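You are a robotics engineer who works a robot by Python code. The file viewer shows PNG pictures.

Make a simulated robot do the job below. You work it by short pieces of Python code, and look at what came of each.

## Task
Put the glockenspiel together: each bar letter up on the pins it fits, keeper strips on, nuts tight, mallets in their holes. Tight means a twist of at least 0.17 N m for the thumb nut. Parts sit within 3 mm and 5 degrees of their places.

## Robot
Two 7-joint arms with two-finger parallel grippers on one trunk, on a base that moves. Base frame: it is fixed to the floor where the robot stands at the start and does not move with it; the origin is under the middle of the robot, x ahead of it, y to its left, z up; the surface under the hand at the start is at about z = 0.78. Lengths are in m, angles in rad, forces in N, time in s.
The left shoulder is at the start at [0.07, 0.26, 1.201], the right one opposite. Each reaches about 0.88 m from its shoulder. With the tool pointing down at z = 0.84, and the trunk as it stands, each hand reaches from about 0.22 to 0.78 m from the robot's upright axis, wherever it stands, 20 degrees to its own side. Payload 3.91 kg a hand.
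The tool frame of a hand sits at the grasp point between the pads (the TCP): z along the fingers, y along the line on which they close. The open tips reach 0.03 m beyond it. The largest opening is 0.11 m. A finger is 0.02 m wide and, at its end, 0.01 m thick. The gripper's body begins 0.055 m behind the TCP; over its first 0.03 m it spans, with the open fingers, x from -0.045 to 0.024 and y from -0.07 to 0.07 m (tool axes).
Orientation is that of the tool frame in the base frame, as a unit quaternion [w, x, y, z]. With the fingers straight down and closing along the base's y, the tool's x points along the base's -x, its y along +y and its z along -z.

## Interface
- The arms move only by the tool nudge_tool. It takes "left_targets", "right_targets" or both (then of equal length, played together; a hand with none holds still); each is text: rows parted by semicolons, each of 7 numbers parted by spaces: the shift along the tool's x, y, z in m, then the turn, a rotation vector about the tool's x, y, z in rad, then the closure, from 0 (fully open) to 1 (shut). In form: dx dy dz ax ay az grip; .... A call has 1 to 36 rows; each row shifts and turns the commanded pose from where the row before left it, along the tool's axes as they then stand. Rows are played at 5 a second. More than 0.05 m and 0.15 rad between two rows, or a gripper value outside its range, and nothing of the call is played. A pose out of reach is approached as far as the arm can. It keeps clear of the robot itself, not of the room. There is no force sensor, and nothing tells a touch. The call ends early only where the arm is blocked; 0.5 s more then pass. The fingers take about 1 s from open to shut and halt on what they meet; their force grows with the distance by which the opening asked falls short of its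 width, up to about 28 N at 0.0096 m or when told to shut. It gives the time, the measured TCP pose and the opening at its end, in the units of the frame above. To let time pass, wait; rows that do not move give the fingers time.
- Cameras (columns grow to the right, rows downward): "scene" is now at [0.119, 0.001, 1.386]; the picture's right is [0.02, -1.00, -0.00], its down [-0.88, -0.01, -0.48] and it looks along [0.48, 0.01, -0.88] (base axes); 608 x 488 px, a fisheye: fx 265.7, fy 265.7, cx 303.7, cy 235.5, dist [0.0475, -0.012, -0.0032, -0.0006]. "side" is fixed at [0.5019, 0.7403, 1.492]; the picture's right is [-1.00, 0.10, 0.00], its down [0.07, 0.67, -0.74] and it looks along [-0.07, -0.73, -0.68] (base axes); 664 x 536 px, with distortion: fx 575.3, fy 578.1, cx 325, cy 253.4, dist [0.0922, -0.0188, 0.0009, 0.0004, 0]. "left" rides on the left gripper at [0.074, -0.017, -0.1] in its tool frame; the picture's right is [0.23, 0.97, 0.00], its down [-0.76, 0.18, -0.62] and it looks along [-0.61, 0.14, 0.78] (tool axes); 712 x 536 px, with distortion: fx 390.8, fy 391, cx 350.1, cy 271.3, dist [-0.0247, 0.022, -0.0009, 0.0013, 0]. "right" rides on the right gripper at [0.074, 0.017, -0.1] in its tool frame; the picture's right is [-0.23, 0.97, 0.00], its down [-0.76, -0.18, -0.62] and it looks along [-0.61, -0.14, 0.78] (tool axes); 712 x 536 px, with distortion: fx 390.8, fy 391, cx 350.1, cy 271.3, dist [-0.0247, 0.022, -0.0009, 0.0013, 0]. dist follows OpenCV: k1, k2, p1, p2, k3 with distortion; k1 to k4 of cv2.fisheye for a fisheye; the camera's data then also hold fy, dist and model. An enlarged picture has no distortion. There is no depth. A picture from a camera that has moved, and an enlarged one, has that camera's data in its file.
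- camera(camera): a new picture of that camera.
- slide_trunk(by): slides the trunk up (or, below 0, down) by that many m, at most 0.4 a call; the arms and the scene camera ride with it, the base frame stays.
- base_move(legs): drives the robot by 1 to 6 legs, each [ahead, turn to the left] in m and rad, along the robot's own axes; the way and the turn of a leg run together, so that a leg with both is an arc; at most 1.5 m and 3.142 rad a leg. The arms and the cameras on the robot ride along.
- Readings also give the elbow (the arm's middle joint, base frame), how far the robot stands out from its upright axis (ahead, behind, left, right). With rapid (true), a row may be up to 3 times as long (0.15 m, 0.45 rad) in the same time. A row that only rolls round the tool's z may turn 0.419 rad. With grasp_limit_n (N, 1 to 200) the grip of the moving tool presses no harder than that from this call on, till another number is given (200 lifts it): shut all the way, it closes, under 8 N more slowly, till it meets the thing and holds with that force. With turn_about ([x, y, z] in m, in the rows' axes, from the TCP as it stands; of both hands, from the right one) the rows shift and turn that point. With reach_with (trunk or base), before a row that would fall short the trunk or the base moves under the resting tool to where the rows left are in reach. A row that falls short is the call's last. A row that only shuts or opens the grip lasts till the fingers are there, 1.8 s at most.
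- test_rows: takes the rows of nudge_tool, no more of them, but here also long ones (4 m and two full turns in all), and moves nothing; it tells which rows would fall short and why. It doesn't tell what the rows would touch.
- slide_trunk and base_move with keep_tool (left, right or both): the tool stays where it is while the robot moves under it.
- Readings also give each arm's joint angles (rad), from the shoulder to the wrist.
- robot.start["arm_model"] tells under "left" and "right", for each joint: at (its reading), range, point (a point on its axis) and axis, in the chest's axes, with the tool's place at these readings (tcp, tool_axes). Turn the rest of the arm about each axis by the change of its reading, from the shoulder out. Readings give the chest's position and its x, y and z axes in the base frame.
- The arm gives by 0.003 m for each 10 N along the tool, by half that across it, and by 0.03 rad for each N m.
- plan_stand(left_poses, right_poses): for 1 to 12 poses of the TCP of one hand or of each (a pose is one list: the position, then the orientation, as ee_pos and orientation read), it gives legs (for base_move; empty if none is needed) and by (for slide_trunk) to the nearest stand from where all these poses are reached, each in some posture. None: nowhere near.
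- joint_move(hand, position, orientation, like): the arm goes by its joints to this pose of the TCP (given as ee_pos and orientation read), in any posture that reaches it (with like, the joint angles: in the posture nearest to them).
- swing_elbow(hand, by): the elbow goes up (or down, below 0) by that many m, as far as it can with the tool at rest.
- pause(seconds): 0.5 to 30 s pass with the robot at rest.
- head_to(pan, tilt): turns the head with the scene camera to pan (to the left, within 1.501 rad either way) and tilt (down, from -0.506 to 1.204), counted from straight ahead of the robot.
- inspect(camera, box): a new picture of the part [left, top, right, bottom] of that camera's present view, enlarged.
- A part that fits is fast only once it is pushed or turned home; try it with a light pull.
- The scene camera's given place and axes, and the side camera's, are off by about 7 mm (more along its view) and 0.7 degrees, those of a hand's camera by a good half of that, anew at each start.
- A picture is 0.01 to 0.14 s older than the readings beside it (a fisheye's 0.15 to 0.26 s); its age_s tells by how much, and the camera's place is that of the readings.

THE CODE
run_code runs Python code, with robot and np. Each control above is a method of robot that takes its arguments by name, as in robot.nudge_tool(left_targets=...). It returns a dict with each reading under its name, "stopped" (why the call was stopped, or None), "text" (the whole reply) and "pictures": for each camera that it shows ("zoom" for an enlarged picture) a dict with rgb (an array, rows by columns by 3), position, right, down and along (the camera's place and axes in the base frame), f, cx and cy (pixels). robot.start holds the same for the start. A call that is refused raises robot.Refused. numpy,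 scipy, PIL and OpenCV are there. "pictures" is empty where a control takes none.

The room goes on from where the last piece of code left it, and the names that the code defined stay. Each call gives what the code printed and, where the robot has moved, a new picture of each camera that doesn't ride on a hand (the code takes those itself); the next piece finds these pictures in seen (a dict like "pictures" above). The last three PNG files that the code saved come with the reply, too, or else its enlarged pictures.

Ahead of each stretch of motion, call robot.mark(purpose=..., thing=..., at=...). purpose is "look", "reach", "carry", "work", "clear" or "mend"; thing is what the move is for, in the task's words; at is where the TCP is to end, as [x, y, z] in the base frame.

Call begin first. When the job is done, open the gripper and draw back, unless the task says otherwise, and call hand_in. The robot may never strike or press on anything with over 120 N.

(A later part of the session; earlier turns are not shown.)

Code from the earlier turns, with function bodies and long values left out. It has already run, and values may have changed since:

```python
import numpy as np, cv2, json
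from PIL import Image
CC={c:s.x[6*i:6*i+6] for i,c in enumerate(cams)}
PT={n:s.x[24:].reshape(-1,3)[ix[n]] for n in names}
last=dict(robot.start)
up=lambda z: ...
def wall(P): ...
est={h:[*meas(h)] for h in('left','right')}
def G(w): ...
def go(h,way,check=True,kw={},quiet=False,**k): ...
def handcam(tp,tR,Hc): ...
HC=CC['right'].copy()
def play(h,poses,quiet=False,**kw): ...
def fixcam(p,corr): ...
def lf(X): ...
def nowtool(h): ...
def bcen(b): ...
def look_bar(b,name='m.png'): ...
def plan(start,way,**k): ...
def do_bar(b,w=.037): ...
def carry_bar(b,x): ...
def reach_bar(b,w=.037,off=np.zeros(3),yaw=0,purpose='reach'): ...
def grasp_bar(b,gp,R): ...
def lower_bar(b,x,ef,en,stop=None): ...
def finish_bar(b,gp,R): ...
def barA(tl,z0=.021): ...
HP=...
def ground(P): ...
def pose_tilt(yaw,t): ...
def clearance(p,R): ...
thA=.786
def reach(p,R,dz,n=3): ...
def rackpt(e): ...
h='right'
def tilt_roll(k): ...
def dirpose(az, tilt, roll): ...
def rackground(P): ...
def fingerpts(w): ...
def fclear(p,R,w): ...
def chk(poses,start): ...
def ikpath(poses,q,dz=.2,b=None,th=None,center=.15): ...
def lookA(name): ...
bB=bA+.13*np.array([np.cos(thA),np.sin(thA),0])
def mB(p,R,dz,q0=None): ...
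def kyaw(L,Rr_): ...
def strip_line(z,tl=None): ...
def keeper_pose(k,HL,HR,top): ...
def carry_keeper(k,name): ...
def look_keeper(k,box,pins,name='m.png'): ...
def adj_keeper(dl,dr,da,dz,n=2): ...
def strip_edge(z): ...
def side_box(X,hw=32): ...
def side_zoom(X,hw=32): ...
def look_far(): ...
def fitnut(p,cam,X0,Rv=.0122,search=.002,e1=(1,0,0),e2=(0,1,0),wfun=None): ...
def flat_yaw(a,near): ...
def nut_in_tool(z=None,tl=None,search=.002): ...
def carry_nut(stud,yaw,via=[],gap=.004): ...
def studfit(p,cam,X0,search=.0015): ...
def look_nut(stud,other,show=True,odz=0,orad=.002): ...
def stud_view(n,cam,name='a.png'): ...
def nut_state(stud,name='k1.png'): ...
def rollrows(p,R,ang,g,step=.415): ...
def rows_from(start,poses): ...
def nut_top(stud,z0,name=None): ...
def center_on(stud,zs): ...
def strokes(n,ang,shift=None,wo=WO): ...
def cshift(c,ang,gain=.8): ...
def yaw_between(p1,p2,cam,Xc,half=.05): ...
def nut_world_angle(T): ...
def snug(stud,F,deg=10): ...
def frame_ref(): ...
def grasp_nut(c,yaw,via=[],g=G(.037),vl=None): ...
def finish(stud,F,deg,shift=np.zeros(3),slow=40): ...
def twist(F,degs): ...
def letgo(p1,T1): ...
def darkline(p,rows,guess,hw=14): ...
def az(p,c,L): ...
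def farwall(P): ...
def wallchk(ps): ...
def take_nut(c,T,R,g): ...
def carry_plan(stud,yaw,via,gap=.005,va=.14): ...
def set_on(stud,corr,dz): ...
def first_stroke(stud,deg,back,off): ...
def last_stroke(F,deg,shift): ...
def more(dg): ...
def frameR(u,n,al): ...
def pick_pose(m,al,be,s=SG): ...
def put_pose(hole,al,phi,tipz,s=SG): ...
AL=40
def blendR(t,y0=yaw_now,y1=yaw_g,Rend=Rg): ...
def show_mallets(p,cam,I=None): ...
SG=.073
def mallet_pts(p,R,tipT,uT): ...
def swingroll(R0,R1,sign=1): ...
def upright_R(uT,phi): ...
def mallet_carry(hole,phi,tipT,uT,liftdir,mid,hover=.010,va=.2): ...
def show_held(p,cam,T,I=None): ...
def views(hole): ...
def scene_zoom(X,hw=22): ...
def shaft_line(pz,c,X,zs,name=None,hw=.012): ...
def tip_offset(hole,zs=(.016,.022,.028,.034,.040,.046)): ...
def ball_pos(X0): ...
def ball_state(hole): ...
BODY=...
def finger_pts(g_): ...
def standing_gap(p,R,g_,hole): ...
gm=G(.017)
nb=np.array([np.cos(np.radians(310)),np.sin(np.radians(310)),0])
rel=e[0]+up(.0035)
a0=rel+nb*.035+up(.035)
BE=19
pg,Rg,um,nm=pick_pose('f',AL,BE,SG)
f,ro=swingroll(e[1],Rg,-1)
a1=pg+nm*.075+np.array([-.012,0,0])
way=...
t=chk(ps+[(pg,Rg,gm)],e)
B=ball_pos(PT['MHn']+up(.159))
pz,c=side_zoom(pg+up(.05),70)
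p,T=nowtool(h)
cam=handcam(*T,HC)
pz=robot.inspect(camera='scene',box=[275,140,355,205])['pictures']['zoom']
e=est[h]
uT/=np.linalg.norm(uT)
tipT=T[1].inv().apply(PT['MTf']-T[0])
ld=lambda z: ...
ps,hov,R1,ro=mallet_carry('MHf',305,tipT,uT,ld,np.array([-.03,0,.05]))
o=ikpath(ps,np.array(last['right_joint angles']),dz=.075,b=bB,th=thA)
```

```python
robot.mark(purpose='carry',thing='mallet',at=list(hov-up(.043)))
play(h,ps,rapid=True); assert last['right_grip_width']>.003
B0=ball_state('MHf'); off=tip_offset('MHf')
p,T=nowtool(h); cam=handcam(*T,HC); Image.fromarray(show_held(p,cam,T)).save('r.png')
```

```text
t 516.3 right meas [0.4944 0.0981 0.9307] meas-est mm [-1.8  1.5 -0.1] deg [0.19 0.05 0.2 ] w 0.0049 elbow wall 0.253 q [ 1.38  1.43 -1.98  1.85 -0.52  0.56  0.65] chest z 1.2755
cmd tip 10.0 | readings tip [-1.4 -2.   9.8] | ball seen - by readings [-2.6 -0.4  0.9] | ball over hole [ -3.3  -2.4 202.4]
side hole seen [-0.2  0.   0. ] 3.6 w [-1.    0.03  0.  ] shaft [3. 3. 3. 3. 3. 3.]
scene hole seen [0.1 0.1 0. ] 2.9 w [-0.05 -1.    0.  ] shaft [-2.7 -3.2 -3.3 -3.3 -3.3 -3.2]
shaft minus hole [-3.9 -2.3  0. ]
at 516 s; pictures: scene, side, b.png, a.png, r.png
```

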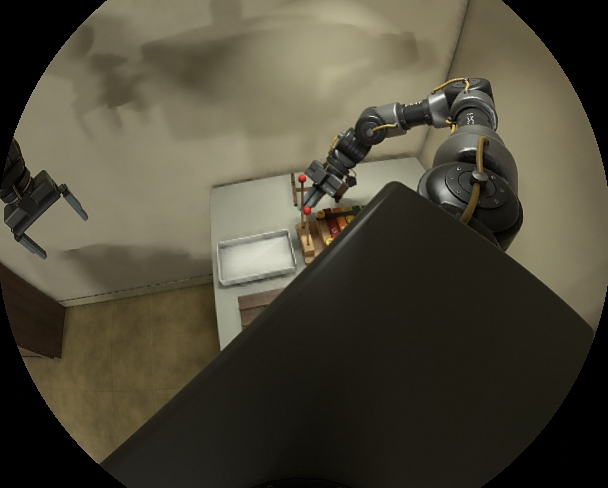

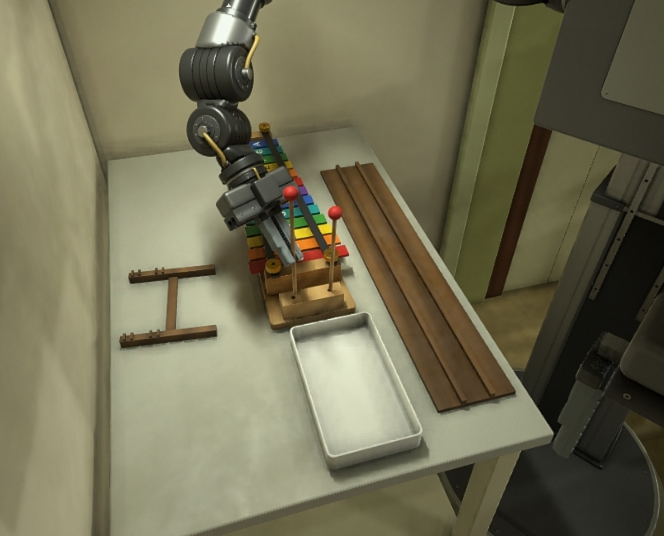

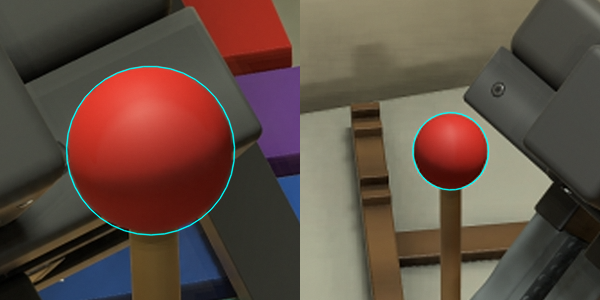

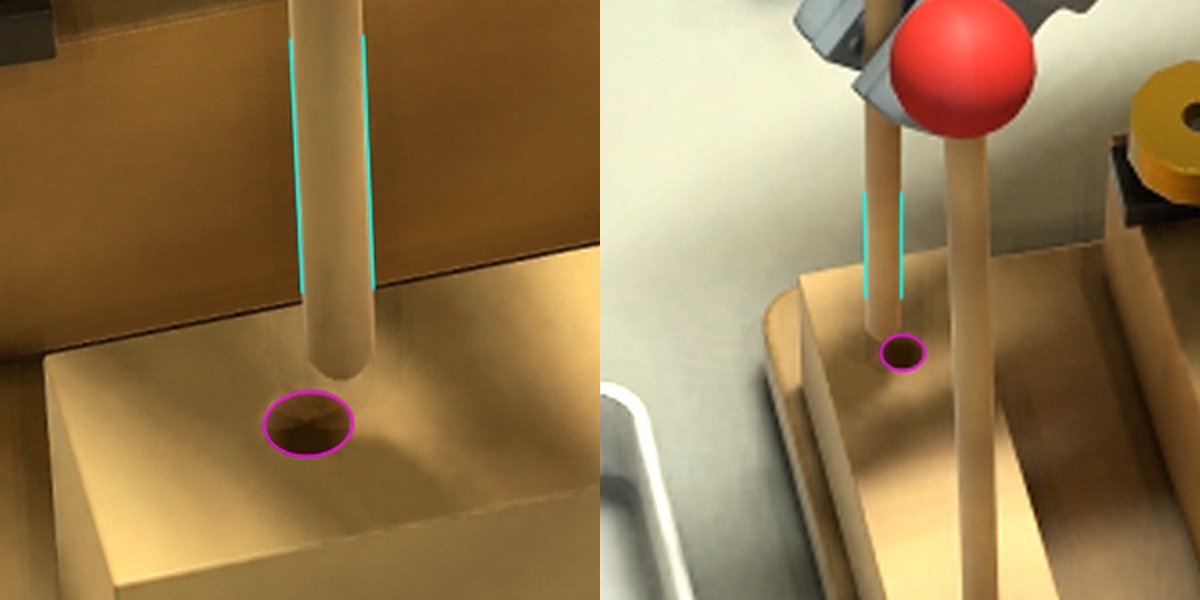

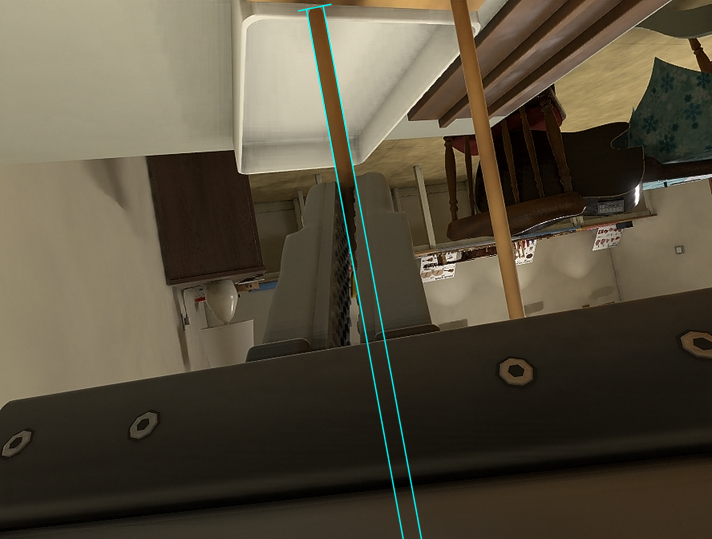

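```python
e=est[h]; q=e[0]-off*.88
robot.mark(purpose='carry',thing='mallet',at=list(q-up(.043)))
play(h,[(e[0]+(q-e[0])*t-up(z*1e-3),e[1],1.) for t,z in((.35,.8),(.75,2.2),(1,4),(1,5.5))])
off=tip_offset('MHf',zs=(.012,.018,.024,.03,.036))
```

```text
t 517.4 right meas [0.4973 0.0944 0.9244] meas-est mm [-1.4  0.8 -0.9] deg [0.22 0.09 0.15] w 0.0049 elbow wall 0.252 q [ 1.37  1.43 -1.98  1.83 -0.5   0.57  0.63] chest z 1.2755
side hole seen [-0.1 -0.1  0. ] 3.0 w [-1.    0.03  0.  ] shaft [ 0.2  0.1 -0.  -0.  -0. ]
scene hole seen [0.2 0.3 0. ] 2.8 w [-0.05 -1.    0.  ] shaft [-0.2  0.4  0.4 -0.3 -0.3]
shaft minus hole [-0.2  0.   0. ]
at 517 s; pictures: scene, side, a.png
```

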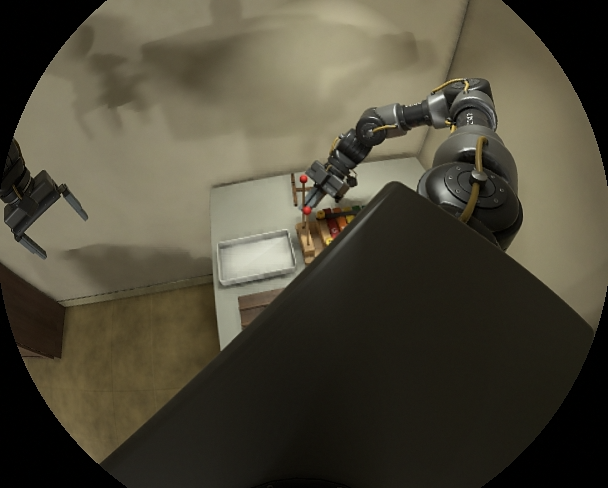

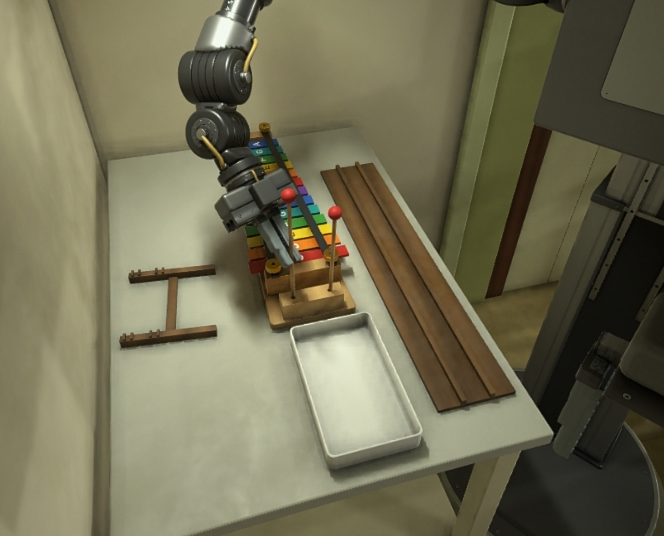

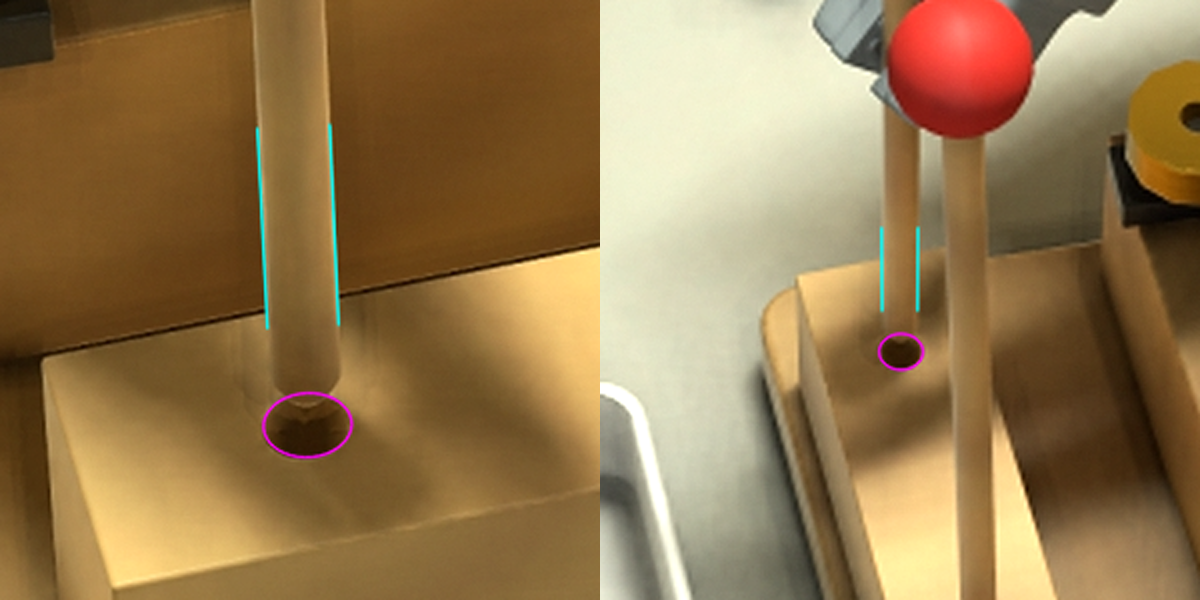

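```python
e=est[h]; q=e[0]
robot.mark(purpose='carry',thing='mallet',at=list(q-up(.0385)))
play(h,[(q-up(z*1e-3),e[1],1.) for z in(1.5,3.5,5.5,8,11,15,19.5,24,28.5,32.5,35.5,37.5,38.7)])
B2=ball_state('MHf')
pz,c=side_zoom(PT['MHf']+up(.02),36); Image.fromarray(pz['rgb']).save('a.png')
```

```text
t 520.2 right meas [0.4981 0.0949 0.8876] meas-est mm [-0.6  1.3  1. ] deg [0.31 0.05 0.11] w 0.0049 elbow wall 0.265 q [ 1.27  1.37 -2.    1.75 -0.4   0.57  0.61] chest z 1.2755
cmd tip -34.2 | readings tip [  2.1   0.4 -32.8] | ball seen - by readings [-1.1  0.   0.8] | ball over hole [  1.8   0.5 159.6]
at 520 s; pictures: scene, side, b.png, a.png
```

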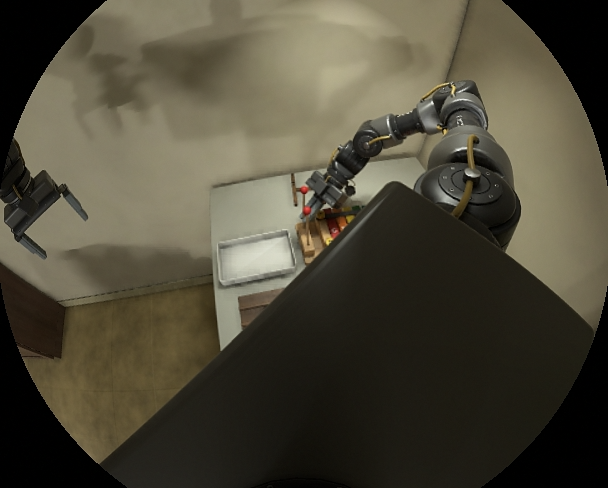

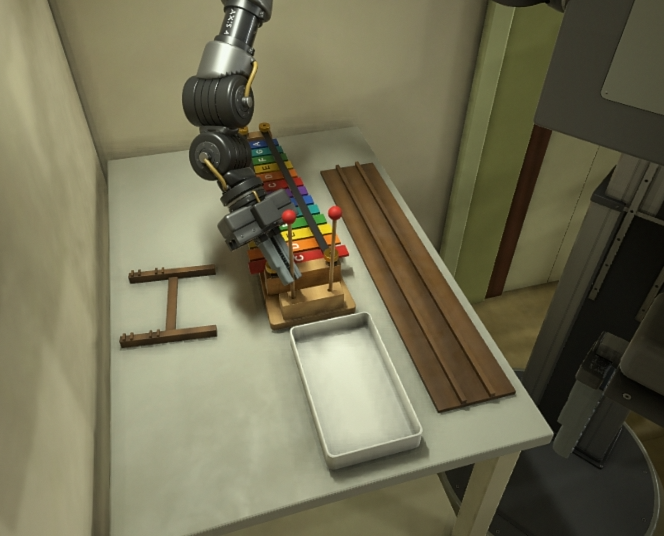

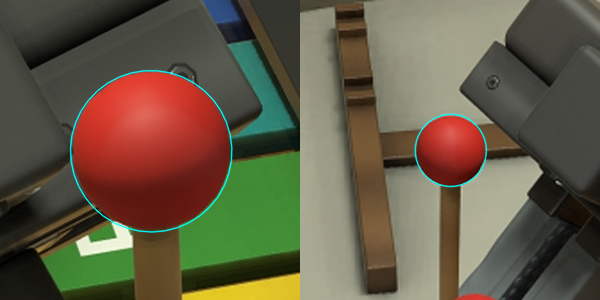

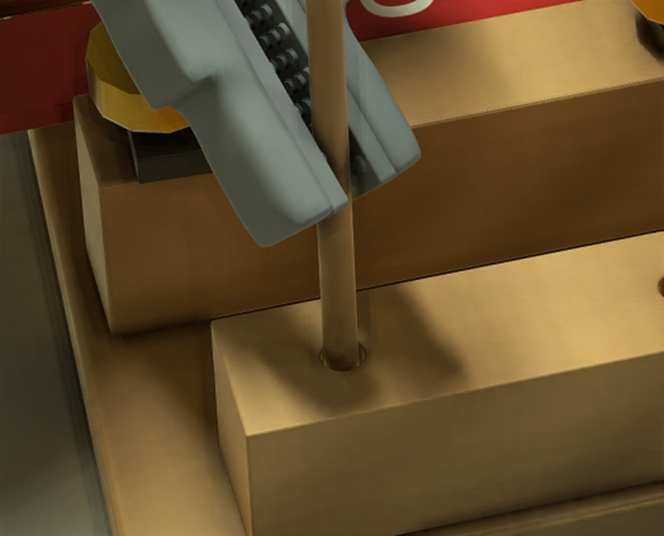

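```python
e=est[h]; nb=np.array([np.cos(np.radians(305)),np.sin(np.radians(305)),0]); rel=e[0]+up(.0008); gm=G(.018)
fin=np.array([.60,.01,1.04])
ps=plan((rel,e[1],gm),[(rel+nb*.016+up(.008),e[1],gm,.006),(rel+nb*.04+up(.04),e[1],gm,.02),(fin,e[1],0.)],acc=3,vl=.035)
t=chk(ps,e); print(len(ps),t,wallchk(ps),min(clearance(p,R) for p,R,_ in ps),[round(min(standing_gap(p,R,g_,k) for k in('MHn','MHf')),3) for p,R,g_ in ps]); assert 'every' in t and wallchk(ps)[0].min()>.04
robot.mark(purpose='clear',thing='mallet',at=list(fin))
play(h,[(rel,e[1],gm)],quiet=True); assert last['right_grip_width']>.014
play(h,ps,grasp_limit_n=200)
for k in('MHn','MHf'):
    B=ball_pos(PT[k]+up(.159)); d=B-PT[k]; print(k,'ball',lf(d),'lean %.1f deg'%np.degrees(np.arctan2(np.linalg.norm(d[:2])-.0007,d[2])))
pz=robot.inspect(camera='side',box=[200,110,390,340])['pictures']['zoom']; Image.fromarray(pz['rgb']).save('a.png')
```

```text
9 every row is in reach (array([0.307, 0.104]), array([8, 8])) 0.03953543313682373 [np.float64(0.006), np.float64(0.012), np.float64(0.027), np.float64(0.066), np.float64(0.078), np.float64(0.093), np.float64(0.101), np.float64(0.112), np.float64(0.116)]
t 523.0 right meas [0.5987 0.0099 1.0427] meas-est mm [-1.3 -0.1  2.7] deg [ 0.01  0.02 -0.22] w 0.1103 elbow wall 0.235 q [ 1.62  1.49 -1.76  1.44 -1.26  0.88  0.22] chest z 1.2755
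MHn ball [ -6.9  -3.9 159.3] lean 2.6 deg
MHf ball [ -7.1   5.3 159.4] lean 2.9 deg
at 523 s; pictures: scene, side, b.png, a.png
```

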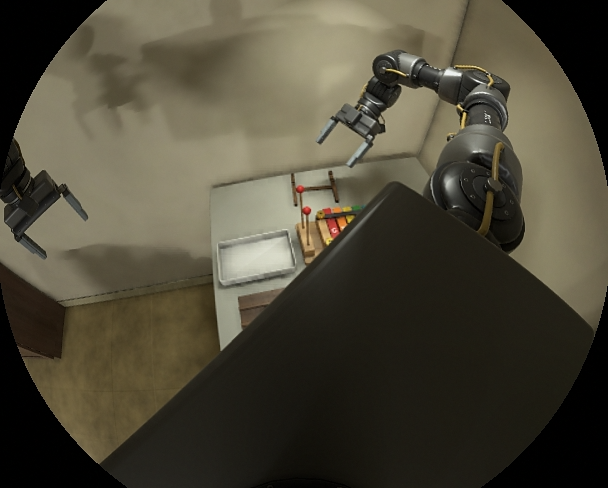

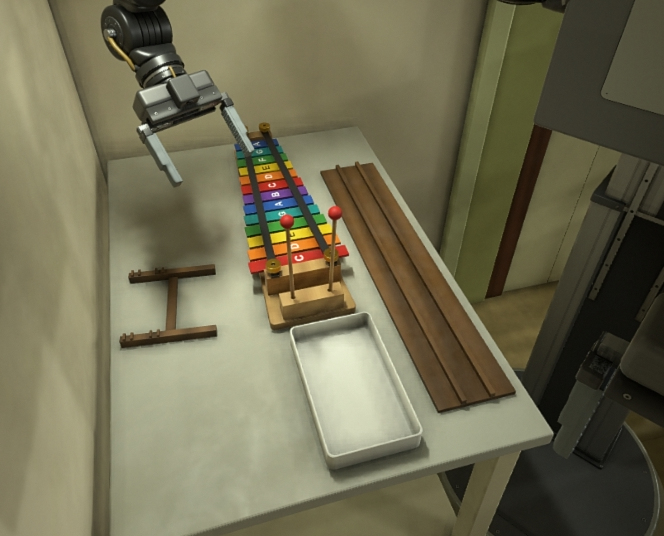

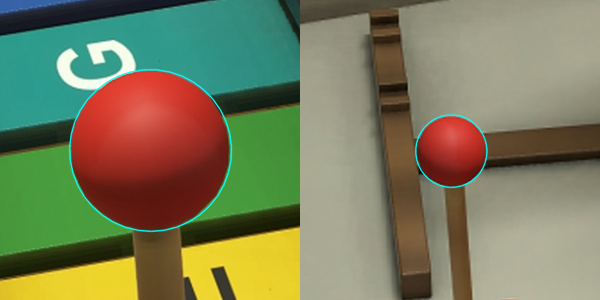

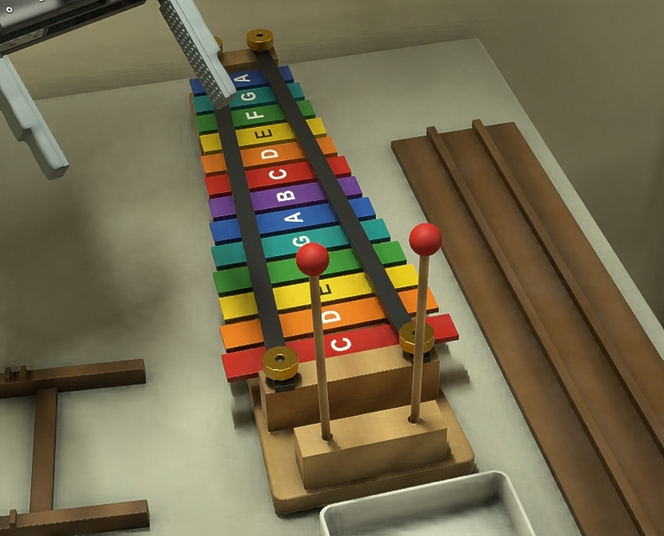

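```python
tl=[]
for s in('SRn','SLf','SLn'):
    zs,I=nut_top(s,.003); print(s,'top %.2f'%(zs*1e3)); tl.append(I)
Image.fromarray(np.hstack(tl)).save('a.png')
pz=robot.inspect(camera='side',box=[225,112,325,205])['pictures']['zoom']; Image.fromarray(pz['rgb']).save('b.png')
pz=robot.inspect(camera='side',box=[232,190,362,310])['pictures']['zoom']; Image.fromarray(pz['rgb']).save('c.png')
```

```text
SRn top 3.11
SLf top 3.10
SLn top 2.52
at 523 s; pictures: a.png, b.png, c.png
```

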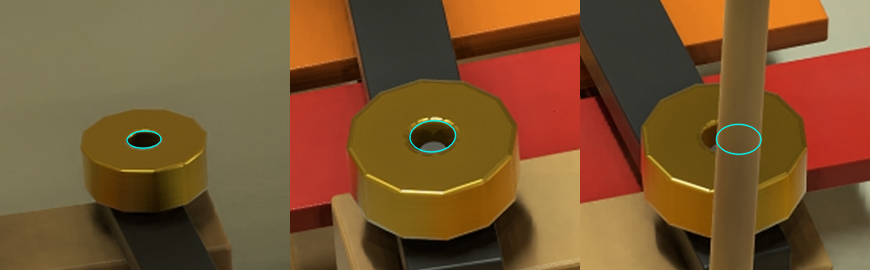

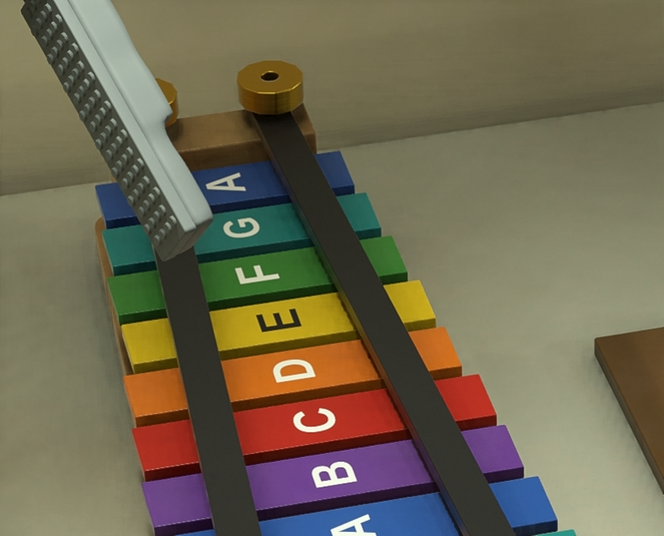

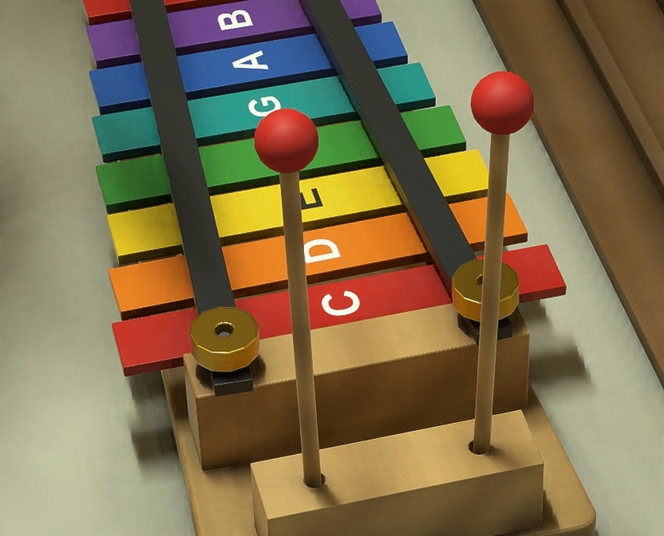

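Request:
hand_in()

```text
Handed in.
```

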